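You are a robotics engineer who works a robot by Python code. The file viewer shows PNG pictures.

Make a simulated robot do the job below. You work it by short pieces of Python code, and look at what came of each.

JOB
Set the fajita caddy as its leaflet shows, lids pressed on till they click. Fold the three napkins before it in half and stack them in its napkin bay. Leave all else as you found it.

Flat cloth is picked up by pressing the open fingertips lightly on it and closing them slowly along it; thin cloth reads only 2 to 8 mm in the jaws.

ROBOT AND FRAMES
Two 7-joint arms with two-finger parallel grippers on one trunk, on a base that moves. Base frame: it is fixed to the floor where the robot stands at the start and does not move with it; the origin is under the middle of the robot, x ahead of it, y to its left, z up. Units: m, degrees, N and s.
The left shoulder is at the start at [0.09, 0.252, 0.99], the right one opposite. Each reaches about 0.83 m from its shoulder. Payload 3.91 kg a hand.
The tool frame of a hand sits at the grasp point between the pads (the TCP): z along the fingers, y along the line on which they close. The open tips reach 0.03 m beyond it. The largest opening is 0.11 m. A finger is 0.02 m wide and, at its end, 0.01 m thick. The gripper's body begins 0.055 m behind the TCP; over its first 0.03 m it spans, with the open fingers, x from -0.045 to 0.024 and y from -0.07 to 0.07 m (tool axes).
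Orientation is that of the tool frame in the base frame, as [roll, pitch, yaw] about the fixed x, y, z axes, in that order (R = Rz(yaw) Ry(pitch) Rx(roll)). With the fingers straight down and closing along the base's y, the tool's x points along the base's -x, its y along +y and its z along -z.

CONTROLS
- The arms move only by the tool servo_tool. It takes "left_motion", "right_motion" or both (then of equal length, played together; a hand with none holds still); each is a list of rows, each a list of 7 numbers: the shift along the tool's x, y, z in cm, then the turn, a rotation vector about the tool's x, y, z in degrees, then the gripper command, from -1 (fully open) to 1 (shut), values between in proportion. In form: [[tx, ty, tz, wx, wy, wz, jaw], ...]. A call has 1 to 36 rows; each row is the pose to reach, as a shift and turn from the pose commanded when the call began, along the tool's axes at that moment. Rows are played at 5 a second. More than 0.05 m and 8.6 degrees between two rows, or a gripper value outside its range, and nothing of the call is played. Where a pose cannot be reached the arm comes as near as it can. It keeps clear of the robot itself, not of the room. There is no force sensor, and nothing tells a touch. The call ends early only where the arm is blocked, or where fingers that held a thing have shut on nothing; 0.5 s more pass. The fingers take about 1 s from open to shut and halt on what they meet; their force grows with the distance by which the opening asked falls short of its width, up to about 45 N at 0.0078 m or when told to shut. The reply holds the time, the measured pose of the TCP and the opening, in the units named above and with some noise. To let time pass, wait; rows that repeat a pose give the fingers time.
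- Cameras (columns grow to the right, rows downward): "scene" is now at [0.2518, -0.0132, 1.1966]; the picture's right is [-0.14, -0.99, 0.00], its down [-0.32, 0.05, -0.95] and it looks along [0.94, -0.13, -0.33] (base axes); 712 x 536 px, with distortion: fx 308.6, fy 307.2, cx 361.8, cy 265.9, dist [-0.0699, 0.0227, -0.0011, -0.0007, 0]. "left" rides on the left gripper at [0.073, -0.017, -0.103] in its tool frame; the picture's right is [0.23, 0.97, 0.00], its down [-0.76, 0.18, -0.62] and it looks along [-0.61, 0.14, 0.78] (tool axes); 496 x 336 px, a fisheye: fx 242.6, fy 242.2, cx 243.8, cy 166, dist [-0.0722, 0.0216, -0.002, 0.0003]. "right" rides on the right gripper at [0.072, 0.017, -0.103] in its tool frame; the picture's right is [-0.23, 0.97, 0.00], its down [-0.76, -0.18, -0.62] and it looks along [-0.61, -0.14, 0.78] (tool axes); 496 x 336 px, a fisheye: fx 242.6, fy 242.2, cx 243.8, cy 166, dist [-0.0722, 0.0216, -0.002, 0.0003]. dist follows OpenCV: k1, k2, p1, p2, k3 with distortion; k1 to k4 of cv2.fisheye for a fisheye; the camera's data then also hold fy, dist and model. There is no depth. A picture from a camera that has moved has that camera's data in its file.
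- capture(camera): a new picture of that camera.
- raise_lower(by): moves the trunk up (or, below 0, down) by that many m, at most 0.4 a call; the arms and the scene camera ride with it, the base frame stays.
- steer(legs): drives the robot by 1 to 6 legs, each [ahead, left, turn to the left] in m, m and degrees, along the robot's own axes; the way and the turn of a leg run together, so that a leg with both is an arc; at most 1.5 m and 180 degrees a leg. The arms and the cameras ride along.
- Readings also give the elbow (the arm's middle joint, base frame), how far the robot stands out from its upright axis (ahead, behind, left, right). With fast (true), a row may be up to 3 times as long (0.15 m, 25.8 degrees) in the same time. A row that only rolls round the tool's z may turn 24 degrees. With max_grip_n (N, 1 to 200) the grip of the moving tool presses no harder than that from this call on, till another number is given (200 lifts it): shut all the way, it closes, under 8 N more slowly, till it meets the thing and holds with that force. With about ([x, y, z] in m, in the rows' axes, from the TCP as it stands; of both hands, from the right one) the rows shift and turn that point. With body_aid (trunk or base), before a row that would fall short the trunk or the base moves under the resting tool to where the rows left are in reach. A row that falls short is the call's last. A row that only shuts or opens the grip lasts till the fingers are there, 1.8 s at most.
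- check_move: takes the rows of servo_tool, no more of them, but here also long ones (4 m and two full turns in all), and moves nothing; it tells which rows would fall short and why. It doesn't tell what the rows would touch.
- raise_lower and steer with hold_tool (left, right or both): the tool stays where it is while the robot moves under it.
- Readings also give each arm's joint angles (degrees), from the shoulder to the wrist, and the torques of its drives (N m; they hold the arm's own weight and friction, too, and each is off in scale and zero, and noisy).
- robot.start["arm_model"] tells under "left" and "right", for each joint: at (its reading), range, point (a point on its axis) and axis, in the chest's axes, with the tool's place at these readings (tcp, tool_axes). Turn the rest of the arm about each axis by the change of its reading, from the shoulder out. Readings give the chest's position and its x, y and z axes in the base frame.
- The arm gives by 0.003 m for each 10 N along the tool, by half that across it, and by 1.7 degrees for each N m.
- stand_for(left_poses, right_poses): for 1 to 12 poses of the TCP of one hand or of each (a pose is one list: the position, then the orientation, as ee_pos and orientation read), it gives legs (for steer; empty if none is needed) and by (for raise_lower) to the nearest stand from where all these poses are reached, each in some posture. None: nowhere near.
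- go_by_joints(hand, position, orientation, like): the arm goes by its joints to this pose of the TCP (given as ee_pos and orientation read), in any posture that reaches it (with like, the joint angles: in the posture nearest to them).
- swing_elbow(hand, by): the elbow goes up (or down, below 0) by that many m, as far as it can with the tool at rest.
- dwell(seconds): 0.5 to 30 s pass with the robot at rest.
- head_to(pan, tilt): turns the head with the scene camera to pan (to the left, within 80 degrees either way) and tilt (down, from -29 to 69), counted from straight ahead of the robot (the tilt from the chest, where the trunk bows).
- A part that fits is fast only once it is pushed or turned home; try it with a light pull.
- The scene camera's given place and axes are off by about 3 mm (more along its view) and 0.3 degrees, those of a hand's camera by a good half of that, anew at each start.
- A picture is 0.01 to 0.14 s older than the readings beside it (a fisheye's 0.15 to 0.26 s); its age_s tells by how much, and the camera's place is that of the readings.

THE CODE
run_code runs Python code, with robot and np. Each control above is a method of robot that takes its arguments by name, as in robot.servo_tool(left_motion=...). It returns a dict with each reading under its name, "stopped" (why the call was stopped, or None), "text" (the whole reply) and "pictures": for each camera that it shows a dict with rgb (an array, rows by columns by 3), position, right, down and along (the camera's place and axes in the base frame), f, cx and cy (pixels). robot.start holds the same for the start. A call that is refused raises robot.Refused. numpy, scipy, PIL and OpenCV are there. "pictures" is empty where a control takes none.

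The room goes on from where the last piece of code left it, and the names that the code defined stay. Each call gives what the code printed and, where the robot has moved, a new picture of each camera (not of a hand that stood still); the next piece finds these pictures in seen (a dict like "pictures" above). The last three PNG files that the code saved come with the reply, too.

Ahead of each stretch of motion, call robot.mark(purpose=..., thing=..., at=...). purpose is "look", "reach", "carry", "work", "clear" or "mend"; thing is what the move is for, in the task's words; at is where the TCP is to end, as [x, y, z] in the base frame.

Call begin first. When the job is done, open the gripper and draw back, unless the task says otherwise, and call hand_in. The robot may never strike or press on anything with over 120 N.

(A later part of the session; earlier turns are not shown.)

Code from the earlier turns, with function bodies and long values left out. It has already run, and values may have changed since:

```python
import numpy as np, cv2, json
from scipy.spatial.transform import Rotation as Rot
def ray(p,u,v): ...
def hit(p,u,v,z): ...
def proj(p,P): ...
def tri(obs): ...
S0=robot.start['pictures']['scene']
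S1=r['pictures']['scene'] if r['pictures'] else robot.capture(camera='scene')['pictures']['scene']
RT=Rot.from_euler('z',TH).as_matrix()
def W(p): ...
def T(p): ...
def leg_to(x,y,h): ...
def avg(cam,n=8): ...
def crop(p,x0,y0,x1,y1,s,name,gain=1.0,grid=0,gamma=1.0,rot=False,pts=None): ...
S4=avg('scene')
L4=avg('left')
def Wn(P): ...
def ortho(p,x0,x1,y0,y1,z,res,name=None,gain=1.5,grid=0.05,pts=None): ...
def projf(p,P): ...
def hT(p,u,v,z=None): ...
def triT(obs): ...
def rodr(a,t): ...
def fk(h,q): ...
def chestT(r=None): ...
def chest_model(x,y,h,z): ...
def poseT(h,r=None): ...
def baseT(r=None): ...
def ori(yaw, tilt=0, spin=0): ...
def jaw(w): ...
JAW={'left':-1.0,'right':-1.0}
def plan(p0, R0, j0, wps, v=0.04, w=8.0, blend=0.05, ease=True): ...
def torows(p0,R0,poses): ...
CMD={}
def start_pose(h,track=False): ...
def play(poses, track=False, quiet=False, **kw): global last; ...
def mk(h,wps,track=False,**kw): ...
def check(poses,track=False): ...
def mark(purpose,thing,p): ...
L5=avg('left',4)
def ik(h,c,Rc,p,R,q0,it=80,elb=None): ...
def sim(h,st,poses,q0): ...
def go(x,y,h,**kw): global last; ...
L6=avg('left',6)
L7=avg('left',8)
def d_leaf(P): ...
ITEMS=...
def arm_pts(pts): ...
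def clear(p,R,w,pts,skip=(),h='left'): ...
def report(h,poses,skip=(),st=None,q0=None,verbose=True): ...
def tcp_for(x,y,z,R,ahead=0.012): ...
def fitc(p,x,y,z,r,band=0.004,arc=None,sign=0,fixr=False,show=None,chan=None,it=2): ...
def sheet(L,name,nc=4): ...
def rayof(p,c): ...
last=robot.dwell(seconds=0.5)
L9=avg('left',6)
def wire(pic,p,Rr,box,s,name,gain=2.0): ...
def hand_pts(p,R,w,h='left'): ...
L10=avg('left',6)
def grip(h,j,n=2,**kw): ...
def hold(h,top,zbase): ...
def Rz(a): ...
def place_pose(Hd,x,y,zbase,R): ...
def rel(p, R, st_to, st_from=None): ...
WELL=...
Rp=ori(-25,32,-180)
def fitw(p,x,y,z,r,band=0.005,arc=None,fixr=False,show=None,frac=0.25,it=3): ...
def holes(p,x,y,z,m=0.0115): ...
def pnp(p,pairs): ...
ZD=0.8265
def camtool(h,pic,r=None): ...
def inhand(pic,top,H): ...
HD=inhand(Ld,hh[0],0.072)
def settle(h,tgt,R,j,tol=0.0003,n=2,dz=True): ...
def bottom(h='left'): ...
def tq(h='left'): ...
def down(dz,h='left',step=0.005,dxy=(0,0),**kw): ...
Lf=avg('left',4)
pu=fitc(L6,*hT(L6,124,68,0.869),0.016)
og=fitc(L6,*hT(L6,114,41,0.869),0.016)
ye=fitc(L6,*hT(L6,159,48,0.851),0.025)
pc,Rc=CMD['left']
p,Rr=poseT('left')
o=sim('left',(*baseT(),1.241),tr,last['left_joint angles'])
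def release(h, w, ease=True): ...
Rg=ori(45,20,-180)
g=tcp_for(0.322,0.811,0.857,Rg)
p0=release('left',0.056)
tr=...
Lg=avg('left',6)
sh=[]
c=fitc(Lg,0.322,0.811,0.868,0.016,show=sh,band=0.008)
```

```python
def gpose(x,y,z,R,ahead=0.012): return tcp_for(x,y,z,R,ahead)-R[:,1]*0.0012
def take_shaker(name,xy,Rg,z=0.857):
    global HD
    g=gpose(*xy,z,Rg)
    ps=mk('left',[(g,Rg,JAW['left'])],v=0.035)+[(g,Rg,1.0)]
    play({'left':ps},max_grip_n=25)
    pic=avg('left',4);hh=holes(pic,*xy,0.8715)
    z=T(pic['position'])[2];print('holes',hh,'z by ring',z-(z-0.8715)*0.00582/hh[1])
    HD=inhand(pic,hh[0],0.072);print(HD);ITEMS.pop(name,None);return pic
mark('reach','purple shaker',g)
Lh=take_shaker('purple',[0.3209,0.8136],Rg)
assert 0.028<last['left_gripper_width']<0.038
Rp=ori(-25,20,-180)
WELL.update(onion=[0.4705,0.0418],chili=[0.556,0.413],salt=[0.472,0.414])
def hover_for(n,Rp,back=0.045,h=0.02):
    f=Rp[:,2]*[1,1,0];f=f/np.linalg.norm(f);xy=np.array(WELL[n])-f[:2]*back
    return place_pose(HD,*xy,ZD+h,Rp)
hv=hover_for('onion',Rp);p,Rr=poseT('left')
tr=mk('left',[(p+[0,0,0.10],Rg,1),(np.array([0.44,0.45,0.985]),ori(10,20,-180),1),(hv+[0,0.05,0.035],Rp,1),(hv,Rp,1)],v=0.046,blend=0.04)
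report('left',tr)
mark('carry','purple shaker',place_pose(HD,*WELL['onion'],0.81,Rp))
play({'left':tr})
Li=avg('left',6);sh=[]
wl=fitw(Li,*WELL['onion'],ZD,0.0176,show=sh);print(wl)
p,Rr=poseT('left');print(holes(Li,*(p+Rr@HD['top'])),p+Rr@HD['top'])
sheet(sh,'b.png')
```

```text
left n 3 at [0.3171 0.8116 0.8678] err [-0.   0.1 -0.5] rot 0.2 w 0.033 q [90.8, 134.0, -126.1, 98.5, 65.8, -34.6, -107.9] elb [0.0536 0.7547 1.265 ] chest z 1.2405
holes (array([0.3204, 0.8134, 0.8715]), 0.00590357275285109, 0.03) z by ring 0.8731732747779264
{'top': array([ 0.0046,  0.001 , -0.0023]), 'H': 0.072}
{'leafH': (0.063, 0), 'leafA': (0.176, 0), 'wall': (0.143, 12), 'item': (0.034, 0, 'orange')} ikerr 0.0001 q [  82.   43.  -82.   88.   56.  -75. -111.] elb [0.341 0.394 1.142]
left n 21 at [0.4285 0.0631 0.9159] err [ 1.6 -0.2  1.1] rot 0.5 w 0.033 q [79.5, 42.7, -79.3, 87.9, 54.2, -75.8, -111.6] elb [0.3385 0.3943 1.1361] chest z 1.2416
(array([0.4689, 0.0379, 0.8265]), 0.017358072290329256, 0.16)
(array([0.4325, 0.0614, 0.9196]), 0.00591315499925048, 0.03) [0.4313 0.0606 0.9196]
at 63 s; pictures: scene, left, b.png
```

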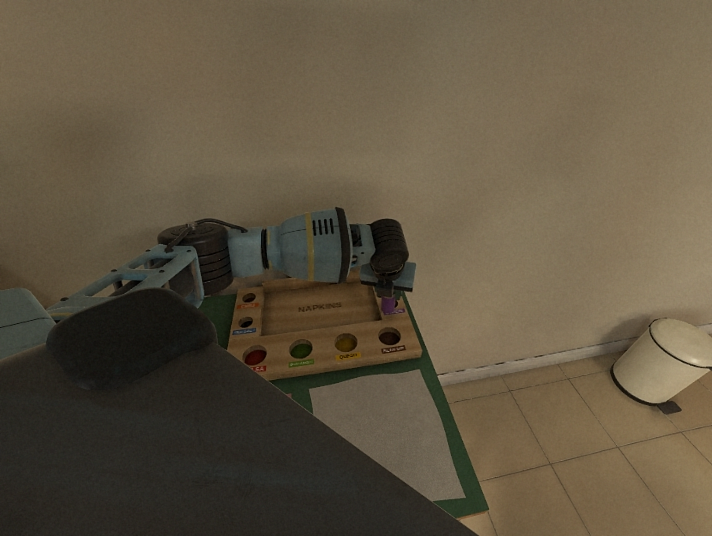

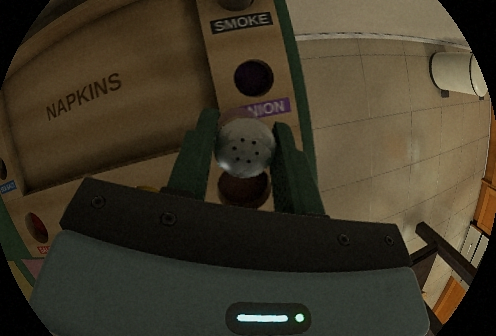

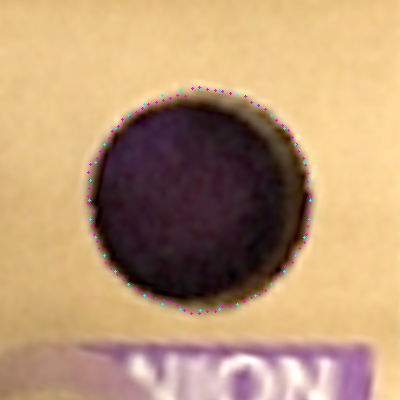

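```python
def re_shaker(pic):
    global HD
    p,Rr=poseT('left');t=p+Rr@HD['top'];hh=holes(pic,*t);cz=T(pic['position'])[2]
    z=cz-(cz-t[2])*0.00585/hh[1];z=0.5*(z+t[2]) if abs(z-t[2])>0.003 else z
    hh=holes(pic,*hT(*rayof(pic,hh[0]),z));HD=inhand(pic,hh[0],HD['H']);print('in hand',hh,HD)
def insert(tx,ty,Rp,zfloor=0.810):
    a=place_pose(HD,tx,ty,ZD+0.004,Rp)
    play({'left':mk('left',[(a+[0,0,0.008],Rp,1),(a,Rp,1)],v=0.025,blend=0.008)})
    e=np.array([tx,ty])-bottom()[:2];print('off mm',e*1000)
    pc,Rc=CMD['left'];pc=pc+np.r_[e,0]*0.8
    t0=tq();play({'left':[(pc+[0,0,-0.002],Rc,1),(pc+[0,0,-0.006],Rc,1),(pc+[0,0,-0.010],Rc,1)]},track=True)
    ez=poseT('left')[0][2]-CMD['left'][0][2];print('bottom',bottom(),'ez',ez,tq()-t0)
    if ez>0.0028: print('MET THE RIM');return False
    down(bottom()[2]-ez-zfloor+0.002)
    print('bottom',bottom());return True
re_shaker(Li)
ok=insert(wl[0][0],wl[0][1],Rp)
```

```text
in hand (array([0.4329, 0.0614, 0.9209]), 0.005827943810713702, 0.04) {'top': array([ 0.0061, -0.0003, -0.0031]), 'H': 0.072}
left n 4 at [0.4643 0.0393 0.8974] err [-0.3 -0.3 -0.1] rot 0.3 w 0.033 q [79.6, 36.9, -78.9, 73.7, 55.3, -70.9, -119.6] elb [0.331  0.3619 1.1292] chest z 1.2416
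off mm [0.0742 0.4146]
left n 3 at [0.4648 0.0411 0.8861] err [ 0.2  1.1 -1.4] rot 0.4 w 0.033 q [78.8, 36.5, -79.2, 72.6, 54.9, -70.1, -119.7] elb [0.3292 0.3607 1.1252] chest z 1.2415
bottom [0.4694 0.0398 0.8191] ez -0.0014405268703098217 [ 2.04 -2.05  0.39 -0.25  0.04  0.4  -0.05]
left n 3 at [0.4649 0.0414 0.8762] err [0.2 1.4 1.2] rot 0.2 w 0.033 q [77.9, 35.9, -79.2, 71.2, 54.8, -68.8, -120.2] elb [0.3273 0.3595 1.12  ] chest z 1.2417
dtorque [-2.85 -0.87 -1.22  0.84  0.25  0.08  0.18]
bottom [0.469  0.0398 0.8091]
at 66 s; pictures: scene, left
```

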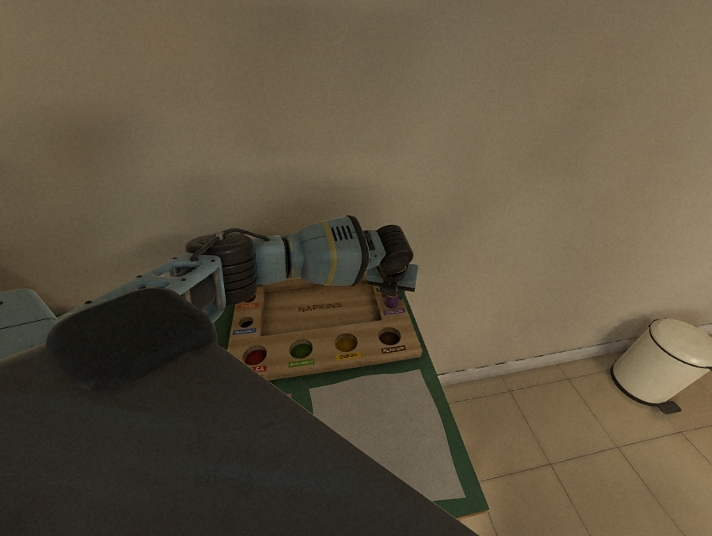

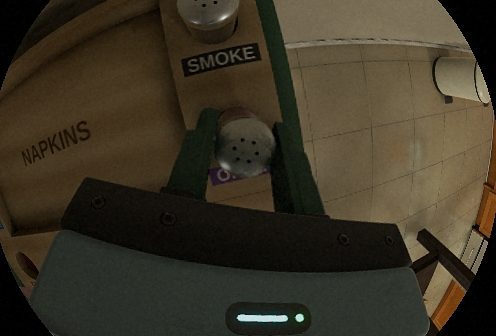

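```python
og=holes(Lg,*hT(Lg,300,74,0.872));print(og)
ITEMS['purple']=[0.47,0.04,0.017,0.883];ITEMS['orange'][:2]=og[0][:2]
Rg=ori(42,20,-180);g=gpose(*og[0][:2],0.857,Rg)
mark('clear','purple shaker',poseT('left')[0]+[0,0,0.09])
p0=release('left',0.056)
tr=mk('left',[(p0+[-0.003,0.002,0.09],Rp,jaw(.056)),(np.array([0.44,0.45,1.0]),ori(10,20,-180),jaw(.056)),(g+[0.015,-0.04,0.10],Rg,jaw(.054)),(g+[0,0,0.055],Rg,jaw(.054))],track=True,v=0.046,blend=0.04)
res,_,_=report('left',tr+[(g,Rg,jaw(.054))],skip=('purple','orange'))
assert min(v[0] for v in res.values())>0.015
mark('reach','orange shaker',g)
play({'left':tr},track=True)
Lj=avg('left',6);sh=[]
c=fitc(Lj,*og[0][:2],0.868,0.016,show=sh,band=0.008);hh=holes(Lj,*c[0][:2],0.872);print(c,hh)
```

```text
(array([0.3845, 0.8221, 0.872 ]), 0.005820188596071453, 0.08)
{'leafH': (0.037, 21), 'leafA': (0.129, 21), 'wall': (0.111, 0), 'item': (0.046, 0, 'black')} ikerr 0.0002 q [  83.  121. -124.   87.   82.  -27. -117.] elb [0.127 0.739 1.275]
left n 21 at [0.3844 0.8217 0.9222] err [ 3.7  1.4 -1.1] rot 0.3 w 0.056 q [82.3, 128.2, -113.8, 90.6, 84.5, -37.1, -123.5] elb [0.0953 0.7452 1.2911] chest z 1.2402
(array([0.3841, 0.8271, 0.868 ]), 0.01586928248561126, 0.18) (array([0.3841, 0.8272, 0.872 ]), 0.005781036059567171, 0.08)
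at 71 s; pictures: scene, left
```

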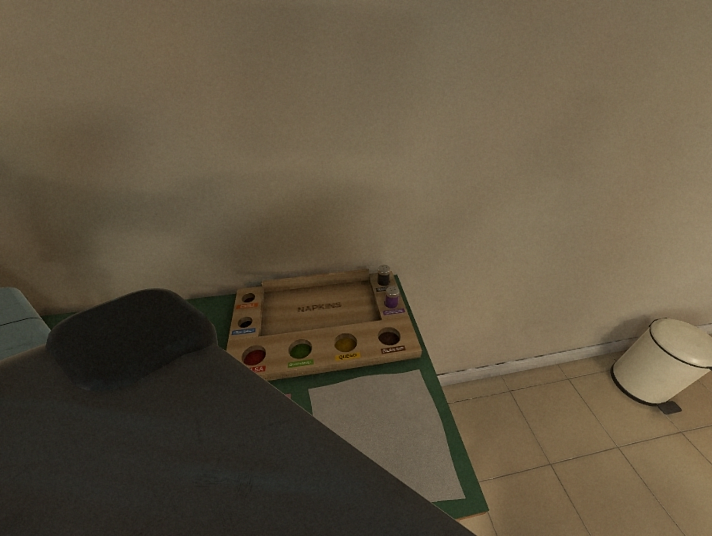

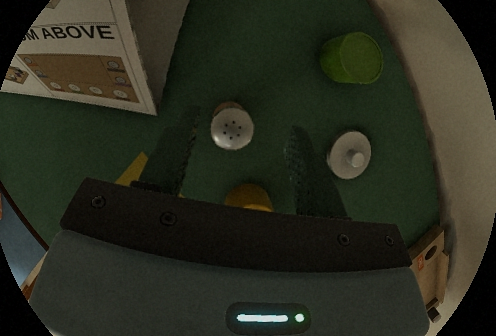

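```python
Lk=take_shaker('orange',hh[0][:2],Rg)
assert 0.028<last['left_gripper_width']<0.038
Rp=ori(0,20,-180)
hv=hover_for('chili',Rp);p,Rr=poseT('left')
tr=mk('left',[(p+[0,-0.003,0.095],Rg,1),(hv+[0,0.08,0.04],Rp,1),(hv,Rp,1)],v=0.046,blend=0.04)
res,_,_=report('left',tr+[(place_pose(HD,*WELL['chili'],0.81,Rp),Rp,1)])
mark('carry','orange shaker',place_pose(HD,*WELL['chili'],0.81,Rp))
play({'left':tr})
Ll=avg('left',6);sh=[]
wl=fitw(Ll,*WELL['chili'],ZD,0.0176,show=sh,band=0.007);print(wl)
re_shaker(Ll)
sheet(sh,'b.png')
```

```text
left n 3 at [0.3805 0.8245 0.8681] err [ 0.3 -0.9 -0.2] rot 0.4 w 0.0335 q [87.2, 123.2, -125.1, 85.9, 81.7, -29.7, -119.8] elb [0.1157 0.743  1.2651] chest z 1.241
holes (array([0.3825, 0.8262, 0.8715]), 0.005934825453547098, 0.07) z by ring 0.8737907722908432
{'top': array([ 0.0036,  0.0001, -0.0023]), 'H': 0.072}
{'leafH': (0.052, 0), 'leafA': (0.137, 0), 'wall': (0.026, 13), 'item': (0.068, 0, 'yellow')} ikerr 0.0001 q [  74.   83.  -89.   89.   66.  -51. -117.] elb [0.298 0.608 1.202]
left n 13 at [0.5104 0.4129 0.9149] err [ 2.  -0.1 -0.2] rot 0.1 w 0.0335 q [75.6, 89.6, -87.4, 102.4, 63.6, -57.0, -110.6] elb [0.2778 0.637  1.223 ] chest z 1.2413
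(array([0.5553, 0.4087, 0.8265]), 0.01741319973539294, 0.18)
in hand (array([0.5145, 0.4141, 0.921 ]), 0.0058856011437908, 0.08) {'top': array([ 0.0059, -0.0011, -0.0043]), 'H': 0.072}
at 76 s; pictures: scene, left, b.png
```

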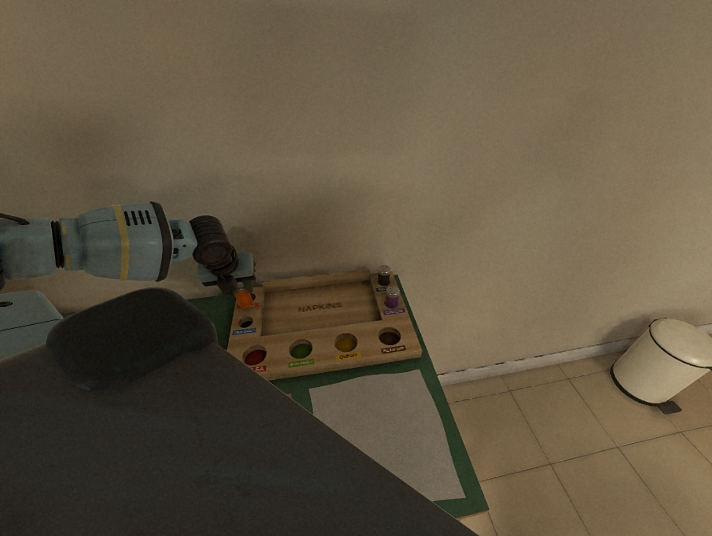

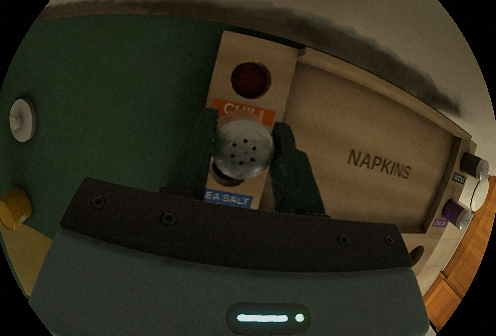

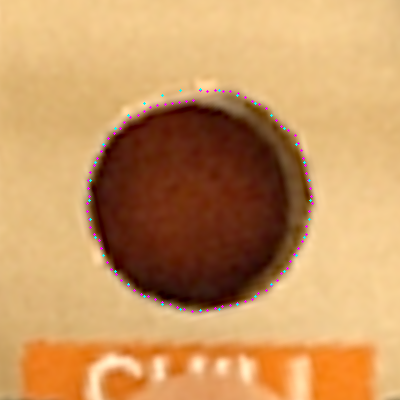

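```python
cs=[robot.capture(camera='left') for i in range(5)]
print(cs[0].keys())
for c_ in cs: q=c_['pictures']['left'];print(T(q['position']),q['along'],q['age_s'])
for h in ('left','right'): print(h,camtool(h,robot.start['pictures'][h],robot.start))
print('now',camtool('left',Ll))
print(projf(Lk,W(holes(Lk,0.3825,0.8262,0.8715)[0])),projf(Ll,W([0.5145,0.4141,0.921])))
```

```text
dict_keys(['stopped', 'text', 'taken', 'pictures'])
[0.5445 0.4298 1.0368] [-0.2734  0.1953 -0.9419] 0.231
[0.5445 0.4298 1.0368] [-0.2734  0.1953 -0.9419] 0.231
[0.5445 0.4298 1.0368] [-0.2734  0.1953 -0.9419] 0.231
[0.5445 0.4298 1.0368] [-0.2734  0.1953 -0.9419] 0.231
[0.5445 0.4298 1.0368] [-0.2734  0.1953 -0.9419] 0.231
left (array([ 0.0718, -0.0183, -0.103 ]), array([[ 0.2278, -0.7617, -0.6066],
       [ 0.9738,  0.1782,  0.1417],
       [ 0.0001, -0.6228,  0.7824]]))
right (array([ 0.0728,  0.0173, -0.1038]), array([[-0.2266, -0.7626, -0.6058],
       [ 0.974 , -0.1771, -0.1416],
       [ 0.0007, -0.6222,  0.7829]]))
now (array([ 0.0738, -0.0166, -0.1029]), array([[ 0.2291, -0.7606, -0.6075],
       [ 0.9734,  0.1793,  0.1425],
       [ 0.0004, -0.6239,  0.7815]]))
[[242.8409 151.7585]] [[242.8787 151.7395]]
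at 76 s; pictures: none, as the robot has not moved
```

```python
import time,datetime;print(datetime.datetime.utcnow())
MOUNT={}
for h,s in (('left',-1),('right',1)):
    al=np.array([-0.6068,-s*0.1416,0.7821]);al/=np.linalg.norm(al);ri=np.array([-s*0.2272,0.9738,0]);ri-=al*(ri@al);ri/=np.linalg.norm(ri)
    MOUNT[h]=(np.array([0.0728 if h=='left' else 0.0723,s*0.017,-0.103]),np.array([ri,np.cross(al,ri),al]).T)
def pose_from(h,pic):
    Rc=RT.T@Rot.from_matrix(np.array([pic['right'],pic['down'],pic['along']]).T).as_matrix();R=Rc@MOUNT[h][1].T
    return T(pic['position'])-R@MOUNT[h][0],R
PC={}
def poseT(h,r=None):
    if r is not None: return T(r[h+'_ee_pos']),RT.T@Rot.from_euler('xyz',r[h+'_orientation'],degrees=True).as_matrix()
    if h not in PC or PC[h][0] is not last:
        pic=last['pictures'].get(h) if last.get('pictures') else None
        if pic is None: pic=robot.capture(camera=h)['pictures'][h]
        PC[h]=(last,pose_from(h,pic))
    return PC[h][1][0].copy(),PC[h][1][1].copy()
print(poseT('left')[0],poseT('left',last)[0],pose_from('left',Ll)[0],list(last['pictures']))
re_shaker(Ll)
ok=insert(wl[0][0],wl[0][1],Rp)
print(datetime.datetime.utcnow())
```

```text
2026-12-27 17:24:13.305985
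[0.5113 0.4124 0.9152] [0.5104 0.4129 0.9149] [0.5113 0.4124 0.9152] []
in hand (array([0.5145, 0.4141, 0.9209]), 0.005857347328144983, 0.08) {'top': array([ 0.005 , -0.0016, -0.0043]), 'H': 0.072}
left n 4 at [0.5516 0.4077 0.8964] err [-0.4  0.6 -0.4] rot 0.2 w 0.0335 q [74.8, 83.6, -86.8, 90.7, 66.6, -54.4, -116.8] elb [0.2959 0.6124 1.2061] chest z 1.2413
off mm [ 0.4876 -0.5263]
left n 3 at [0.5524 0.4072 0.8937] err [-0.1  0.5  6.9] rot 0.4 w 0.0331 q [74.3, 83.2, -86.8, 90.2, 66.2, -53.7, -116.4] elb [0.2964 0.611  1.2051] chest z 1.2412
bottom [0.556  0.4086 0.8274] ez 0.006930388606744664 [-5.34 -2.37 -4.39  1.11  0.77 -0.35  0.08]
MET THE RIM
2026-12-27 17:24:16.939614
at 79 s; pictures: scene, left
```

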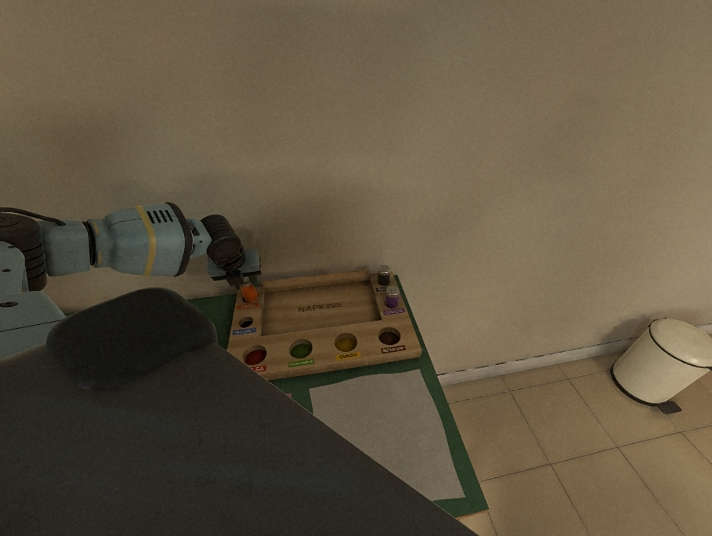

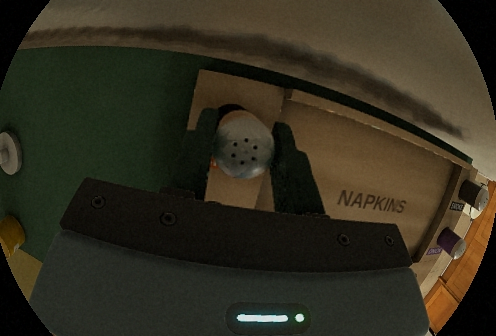

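```python
Lm=avg('left',8);Sm=avg('scene',8)
th=np.radians(np.arange(0,360,10))
def circ(x,y,z,r): return Wn(np.c_[x+r*np.cos(th),y+r*np.sin(th),np.full(len(th),z)])
crop(Lm,190,85,300,195,9,'a.png',2.5,10,pts=list(projf(Lm,circ(*wl[0],0.0176))))
crop(Ll,190,45,300,195,7,'c.png',2.5,10,pts=list(projf(Ll,circ(*wl[0],0.0176))))
crop(Sm,220,260,285,325,14,'b.png',2.2,10)
p,Rr=poseT('left');t=p+Rr@HD['top'];print(t,holes(Lm,*t))
```

```text
[0.5556 0.4088 0.8994] (array([0.556 , 0.4084, 0.8994]), 0.005875761882519387, 0.08)
at 79 s; pictures: a.png, c.png, b.png
```

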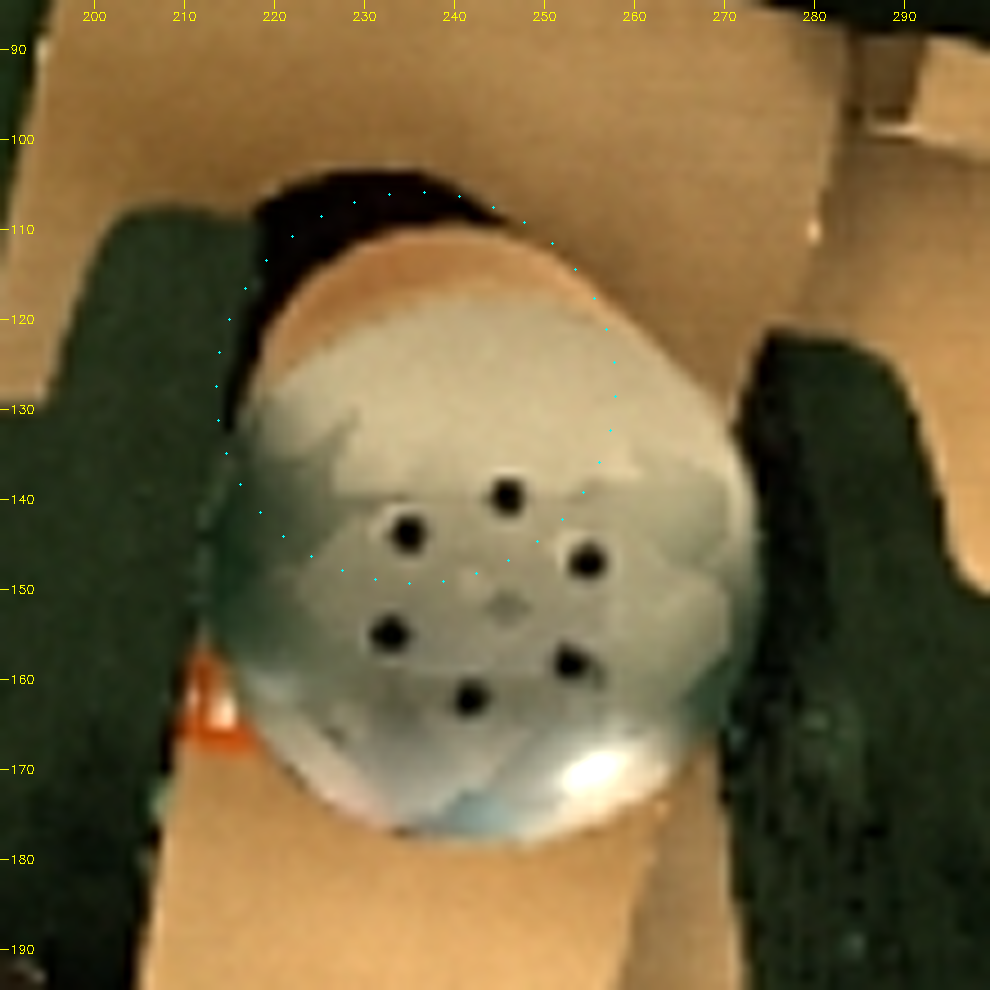

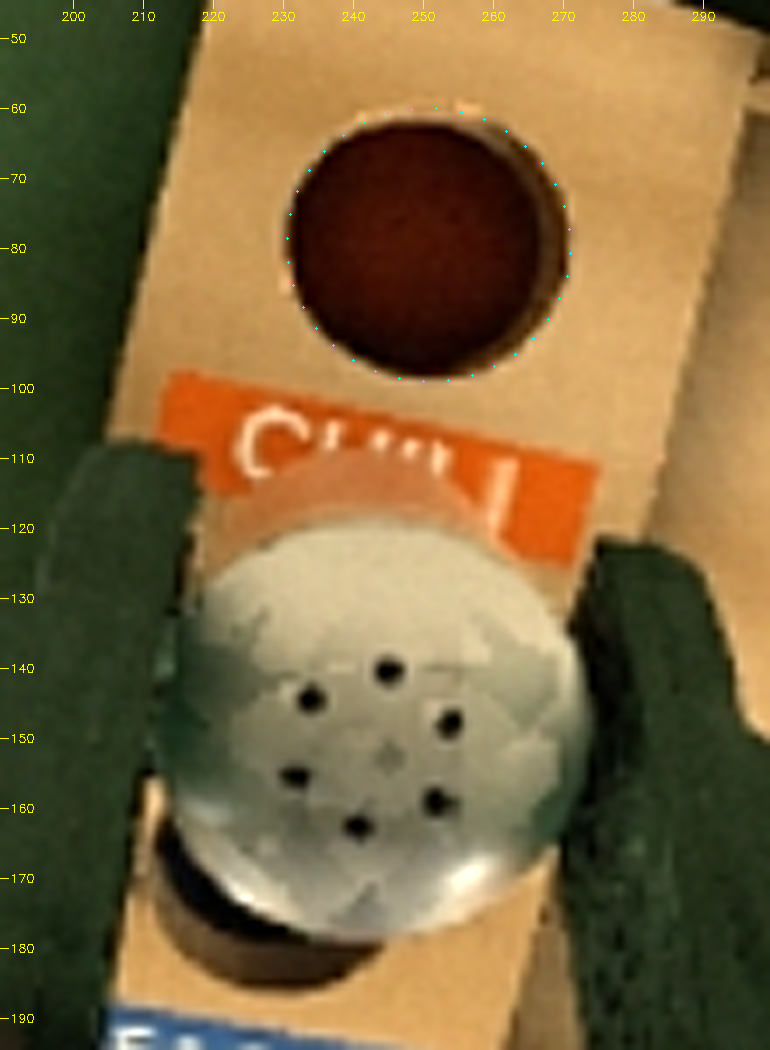

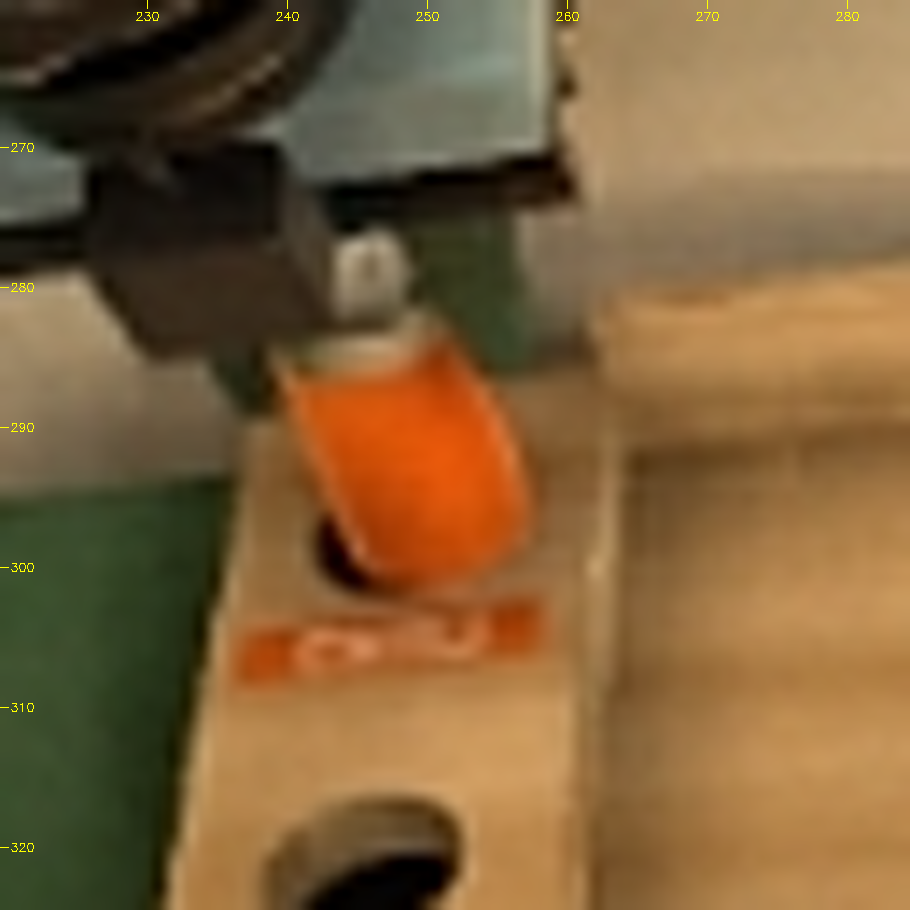

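```python
sh=[]
a1=fitw(Lm,0.557,0.413,ZD,0.0175,arc=[(-20,40)],fixr=True,show=sh,band=0.003)
b1=fitc(Lm,0.5555,0.408,0.8274,0.016,arc=[(-20,70)],fixr=False,show=sh,band=0.002);print(a1,b1)
# the caddy's corner and the bay's edge in both pictures
print('corner now',hT(Lm,198.3,69,ZD),'before',hT(Ll,222.3,31,ZD))
def shift_between(pa,pb,box,z,res=0.0005):
    A=ortho(pa,*box,z,res,None,grid=0)[0].mean(2);B=ortho(pb,*box,z,res,None,grid=0)[0].mean(2)
    Wm=np.eye(2,3,dtype=np.float32);cc,Wm=cv2.findTransformECC(A.astype(np.float32),B.astype(np.float32),Wm,cv2.MOTION_TRANSLATION,(3,200,1e-6),None,5)
    return cc,-Wm[1,2]*res,-Wm[0,2]*res
print(shift_between(Ll,Lm,(0.575,0.61,0.43,0.465),ZD),shift_between(Ll,Lm,(0.47,0.53,0.16,0.30),0.806))
sheet(sh,'b.png')
```

```text
(array([0.5565, 0.4132, 0.8265]), 0.0175, 0.08) (array([0.5536, 0.4059, 0.8274]), 0.01698068227775429, 0.09)
corner now [0.5958 0.4472 0.8265] before [0.5937 0.4426 0.8265]
(0.8012792247824809, np.float32(-0.0019468692), np.float32(0.004798734)) (0.39186984104600725, np.float32(0.00055401085), np.float32(-4.5776847e-05))
at 79 s; pictures: b.png
```

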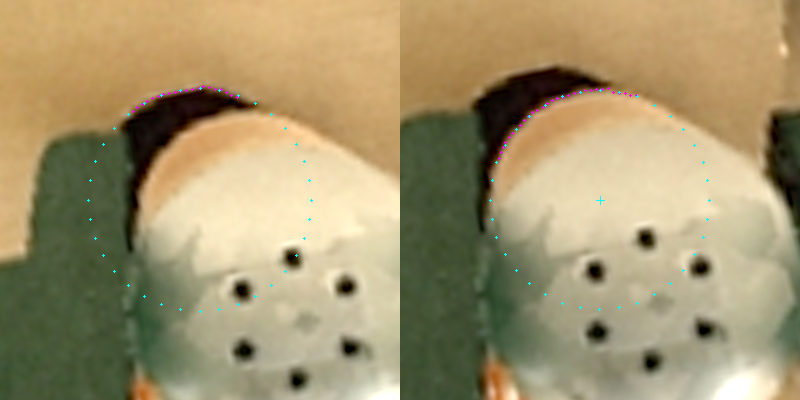

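```python
mark('mend','orange shaker',place_pose(HD,0.5565,0.4132,0.81,Rp))
pc,Rc=CMD['left'];p1=pc+[0,0,0.0095];p2=p1+[0.0012,0.0055,0]
play({'left':[(p1,Rc,1),(p2,Rc,1),(p2,Rc,1)]},track=True)
Ln=avg('left',8);sh=[];bt=bottom();print(bt)
b1=fitc(Ln,*bt,0.016,arc=[(-20,70)],fixr=True,show=sh,band=0.002);print(b1)
print('corner',hT(Ln,198.3,69,ZD))
crop(Ln,180,55,300,195,8,'a.png',2.5,10,pts=list(projf(Ln,circ(0.5565,0.4132,ZD,0.0175))))
Sm=avg('scene',6);crop(Sm,220,260,285,325,14,'b.png',2.2,10)
```

```text
left n 3 at [0.5527 0.4129 0.8962] err [-1.   0.8 -0. ] rot 0.3 w 0.0331 q [74.3, 83.9, -86.5, 90.3, 67.2, -54.1, -117.7] elb [0.2948 0.6141 1.2071] chest z 1.2412
[0.5556 0.4145 0.83  ]
(array([0.5543, 0.4123, 0.83  ]), 0.016, 0.1)
corner [0.5956 0.4534 0.8265]
at 80 s; pictures: scene, left, a.png, b.png
```

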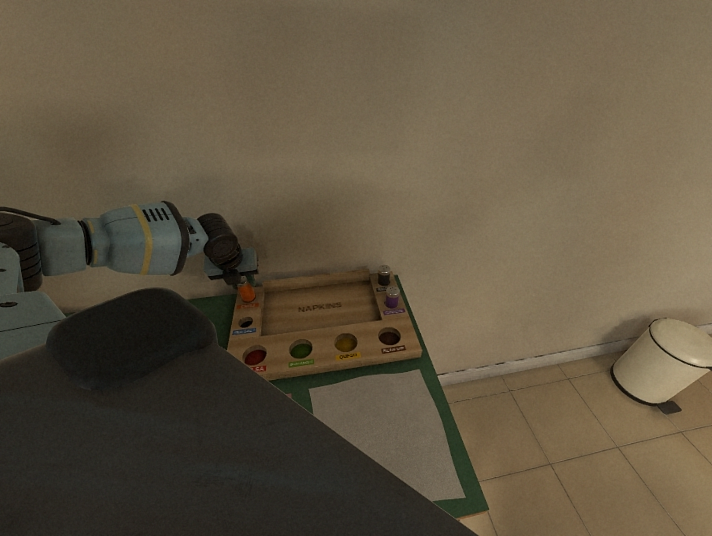

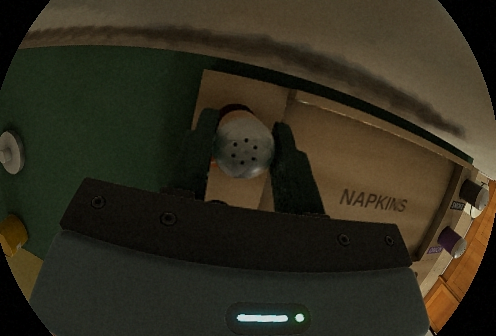

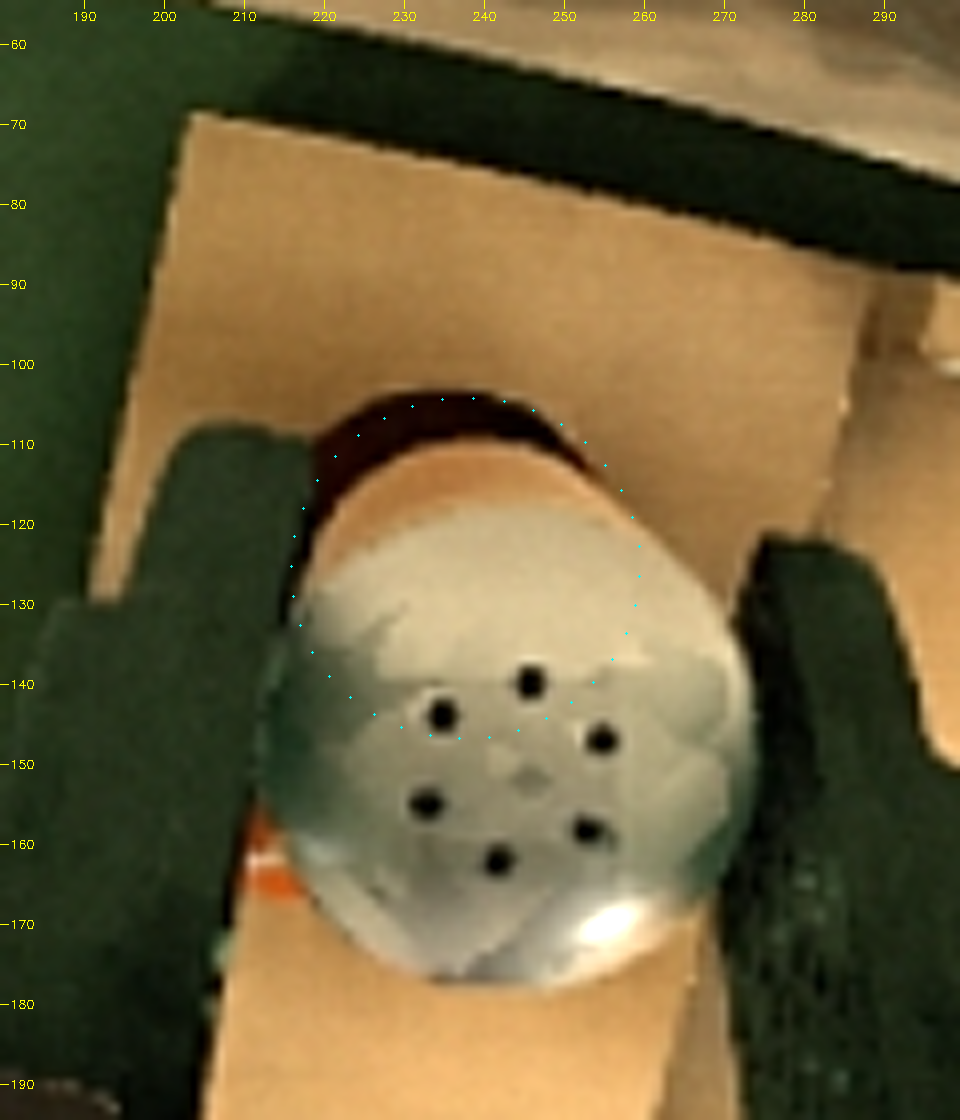

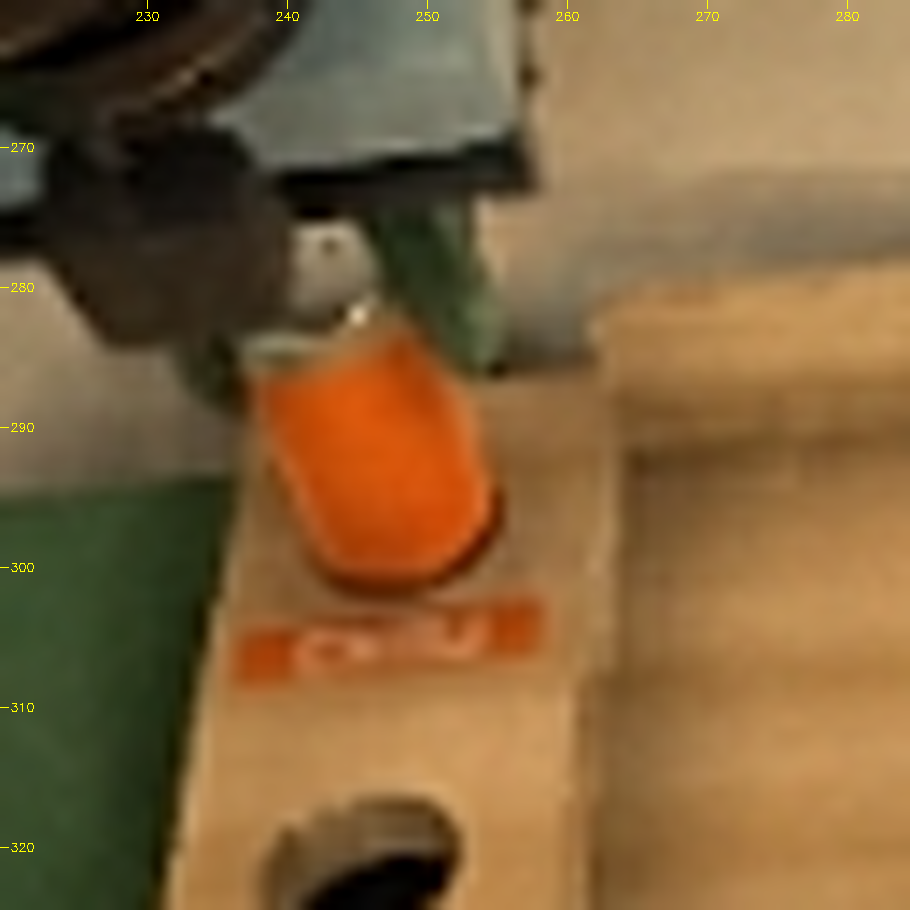

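```python
pc,Rc=CMD['left'];pc=pc+[0.0018,0.0003,0]
t0=tq();play({'left':[(pc+[0,0,-0.001],Rc,1),(pc+[0,0,-0.005],Rc,1),(pc+[0,0,-0.009],Rc,1)]},track=True)
ez=poseT('left')[0][2]-CMD['left'][0][2];print('bottom',bottom(),'ez',ez,tq()-t0)
if ez<0.0028:
    down(bottom()[2]-ez-0.810+0.003);print(bottom())
```

```text
left n 3 at [0.555  0.4133 0.8867] err [-0.5  0.8 -0.5] rot 0.3 w 0.0331 q [73.4, 83.0, -86.8, 89.0, 67.0, -52.9, -117.6] elb [0.2964 0.611  1.2039] chest z 1.2413
bottom [0.5579 0.415  0.8205] ez -0.0005333183537091779 [0.73 0.64 0.2  0.13 0.04 0.16 0.03]
left n 3 at [0.5552 0.413  0.8767] err [-0.2  0.5  3.5] rot 0.2 w 0.033 q [72.4, 82.0, -87.2, 87.7, 66.3, -51.5, -117.0] elb [0.2983 0.6065 1.1991] chest z 1.2414
dtorque [-3.09 -2.34 -2.56 -0.16  0.26 -0.14 -0.03]
[0.5585 0.4147 0.8105]
at 81 s; pictures: scene, left
```

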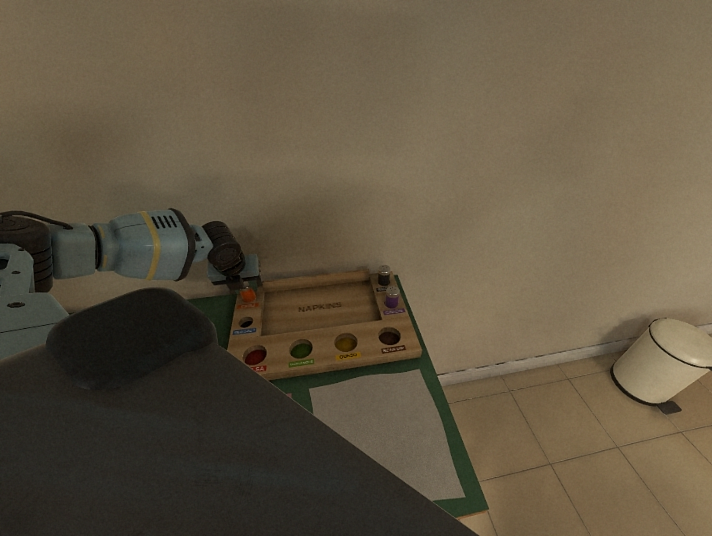

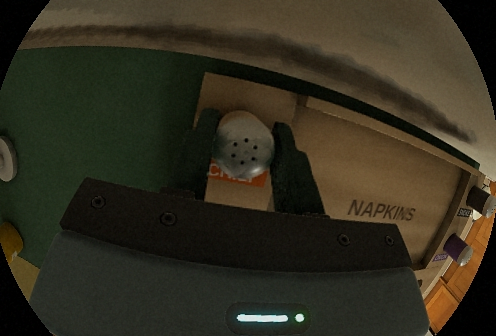

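```python
ITEMS['orange']=[0.557,0.414,0.017,0.883]
print('BR',triT([(Lg,207.5,64.5),(Lj,157,114),(L6,112,63)]),hT(Lg,207.5,64.5,0.80),hT(Lj,157,114,0.80))
print('foot',hT(L9,156,85.5,0.803),hT(L10,93.5,94.5,0.803),hT(L7,158.7,157,0.803),'foot left',hT(L7,14.5,163.5,0.803))
print('BL',hT(L4,428,112.5,0.80),hT(L5,53,16,0.80))
print('top',[hT(L7,u,v,1.065) for u,v in ((0,179.5),(60,182))], triT([(L4,466,200),(L6,-5,118)][:1]+[(S4,60,281)][:0]+[(S1,119.5,158),(S0,426.5,186)]))
crop(L6,0,0,160,200,6,'a.png',2.0,10)
crop(L9,0,20,170,240,5,'b.png',2.5,10)
def ori_b(p,R): return [float(x) for x in np.r_[W(p),Rot.from_matrix(RT@R).as_euler('xyz',degrees=True)]]
for nm,p_,R_ in (('blue',[0.543,1.258,0.87],ori(42,28,-180)),('lid3',[0.50,1.395,0.84],ori(50,45,-180))):
    o=robot.stand_for(left_poses=[ori_b(np.array(p_),R_)]);print(nm,o if not isinstance(o,dict) else {k:v for k,v in o.items() if k!='pictures'})
```

```text
BR (array([0.3308, 0.8738, 0.8048]), array([0.0029, 0.004 , 0.0044])) [0.3294 0.8719 0.8   ] [0.3262 0.8769 0.8   ]
foot [0.4792 0.9932 0.803 ] [0.4828 0.9923 0.803 ] [0.4777 0.9937 0.803 ] foot left [0.2101 1.3164 0.803 ]
BL [0.066  1.2068 0.8   ] [0.067  1.2024 0.8   ]
top [array([0.3306, 1.1106, 1.065 ]), array([0.3997, 1.0226, 1.065 ])] (array([0.1841, 1.3069, 1.069 ]), array([0.0105, 0.0042, 0.0063]))
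blue {'stopped': None, 'text': 'legs: [[-0.15, 0.3, 0.0], [0.0, 0.0, 30.0]]\nby: -0.1', 'legs': [[-0.15, 0.3, 0.0], [0.0, 0.0, 30.0]], 'by': -0.1}
lid3 {'stopped': None, 'text': 'legs: None\nby: None', 'legs': None, 'by': None}
at 81 s; pictures: scene, a.png, b.png
```

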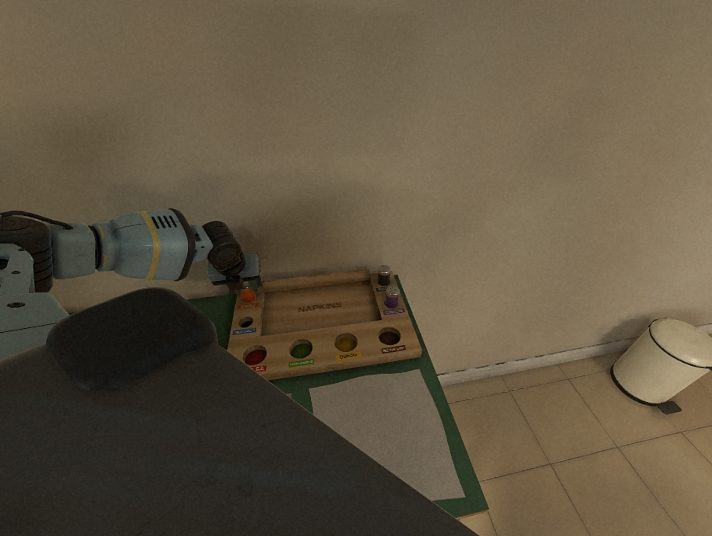

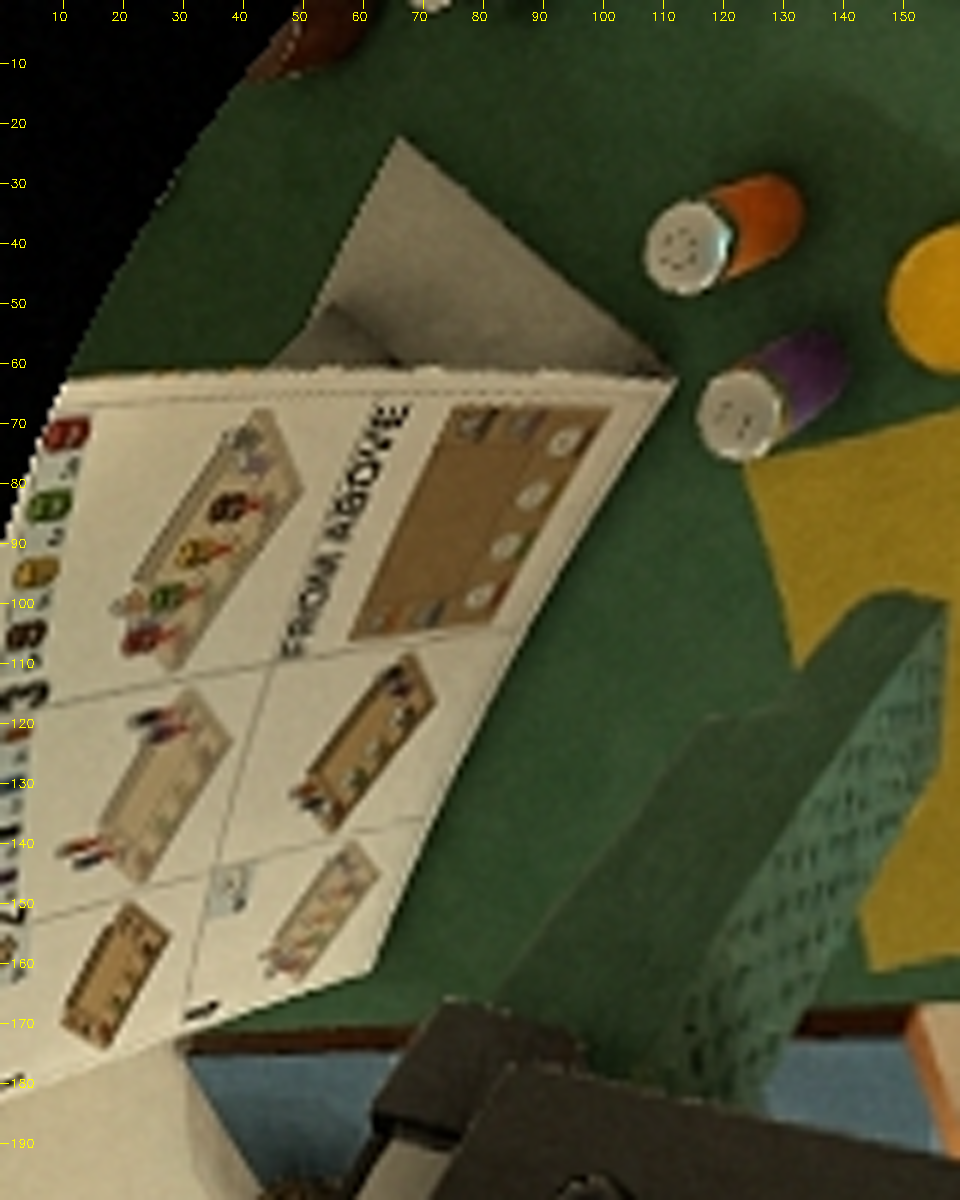

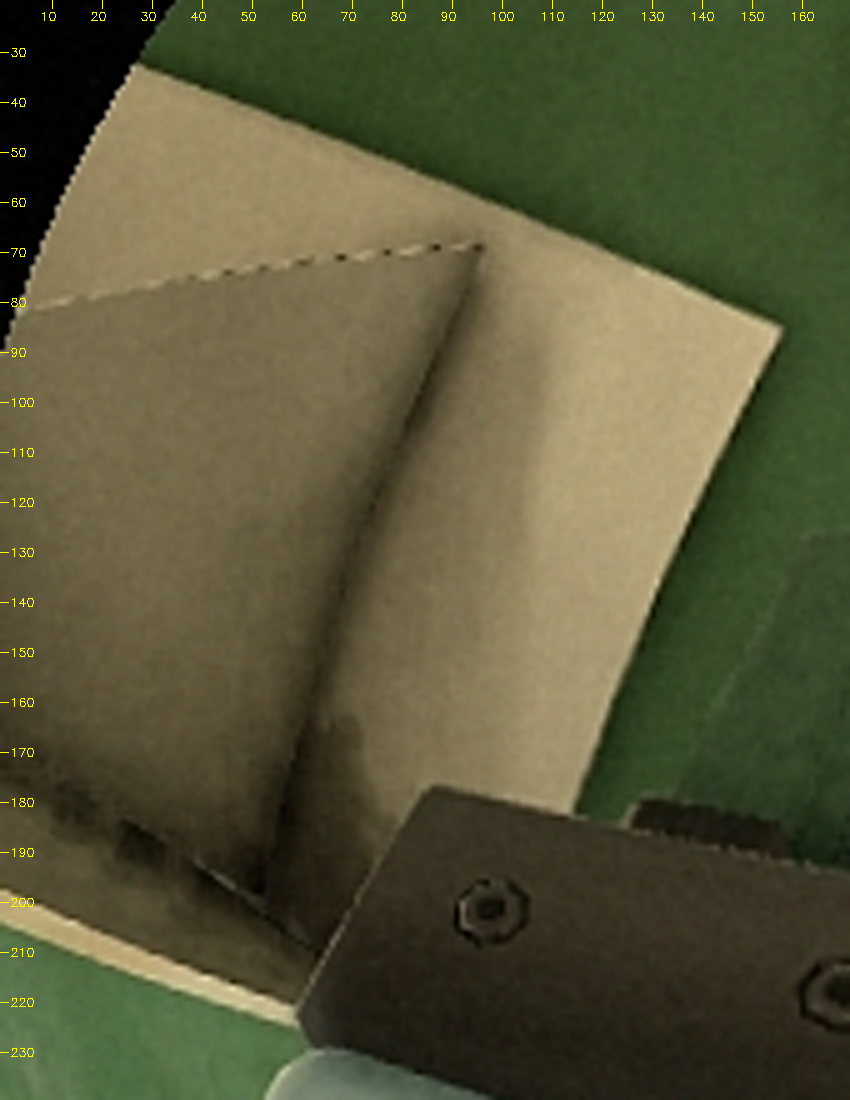

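```python
def stand(poses,h='left'):
    o=robot.stand_for(**{h+'_poses':[ori_b(np.array(p),R) for p,R in poses]})
    if o['legs'] is None: return None
    b=baseT().copy()
    for a,l,t in o['legs']:
        b[:2]+=(Rz(b[2])@[a,l,0])[:2];b[2]+=t
    return np.round(np.r_[b,last['chest position'][2]+o['by']],3)
FAR=dict(lid2=[0.538,1.165,0.82],lid3=[0.512,1.407,0.82],lid4=[0.349,1.388,0.82],blue=[0.548,1.263,0.857],red=[0.175,1.368,0.84],brown=[0.55,1.02,0.84])
t0=time.time()
for n,tl in (('lid3',(45,55,65,75)),('lid4',(20,35)),('lid2',(15,30)),('red',(10,)),('blue',(15,40))):
    for t in tl:
        R_=ori(50 if n!='red' else 70,t,-180);p_=tcp_for(*FAR[n],R_,0.022)
        print(n,t,stand([(p_,R_)]),stand([(p_,R_)],'right') if n=='lid3' else '')
print(time.time()-t0)
```

```text
lid3 45 None None
lid3 55 [ -0.069   0.579 -15.2     1.141] None
lid3 65 [ -0.069   0.579 -15.2     1.141] None
lid3 75 [ -0.069   0.579 -15.2     1.141] None
lid4 20 [ -0.069   0.579 -15.2     1.141] 
lid4 35 [ -0.069   0.579 -15.2     1.141] 
lid2 15 [ -0.069   0.579 -15.2     1.141] 
lid2 30 [ -0.069   0.579 -15.2     1.141] 
red 10 [ -0.069   0.579 -15.2     1.141] 
blue 15 None 
blue 40 [ -0.069   0.579 -15.2     1.141] 
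3.2246508598327637
at 81 s; pictures: scene
```

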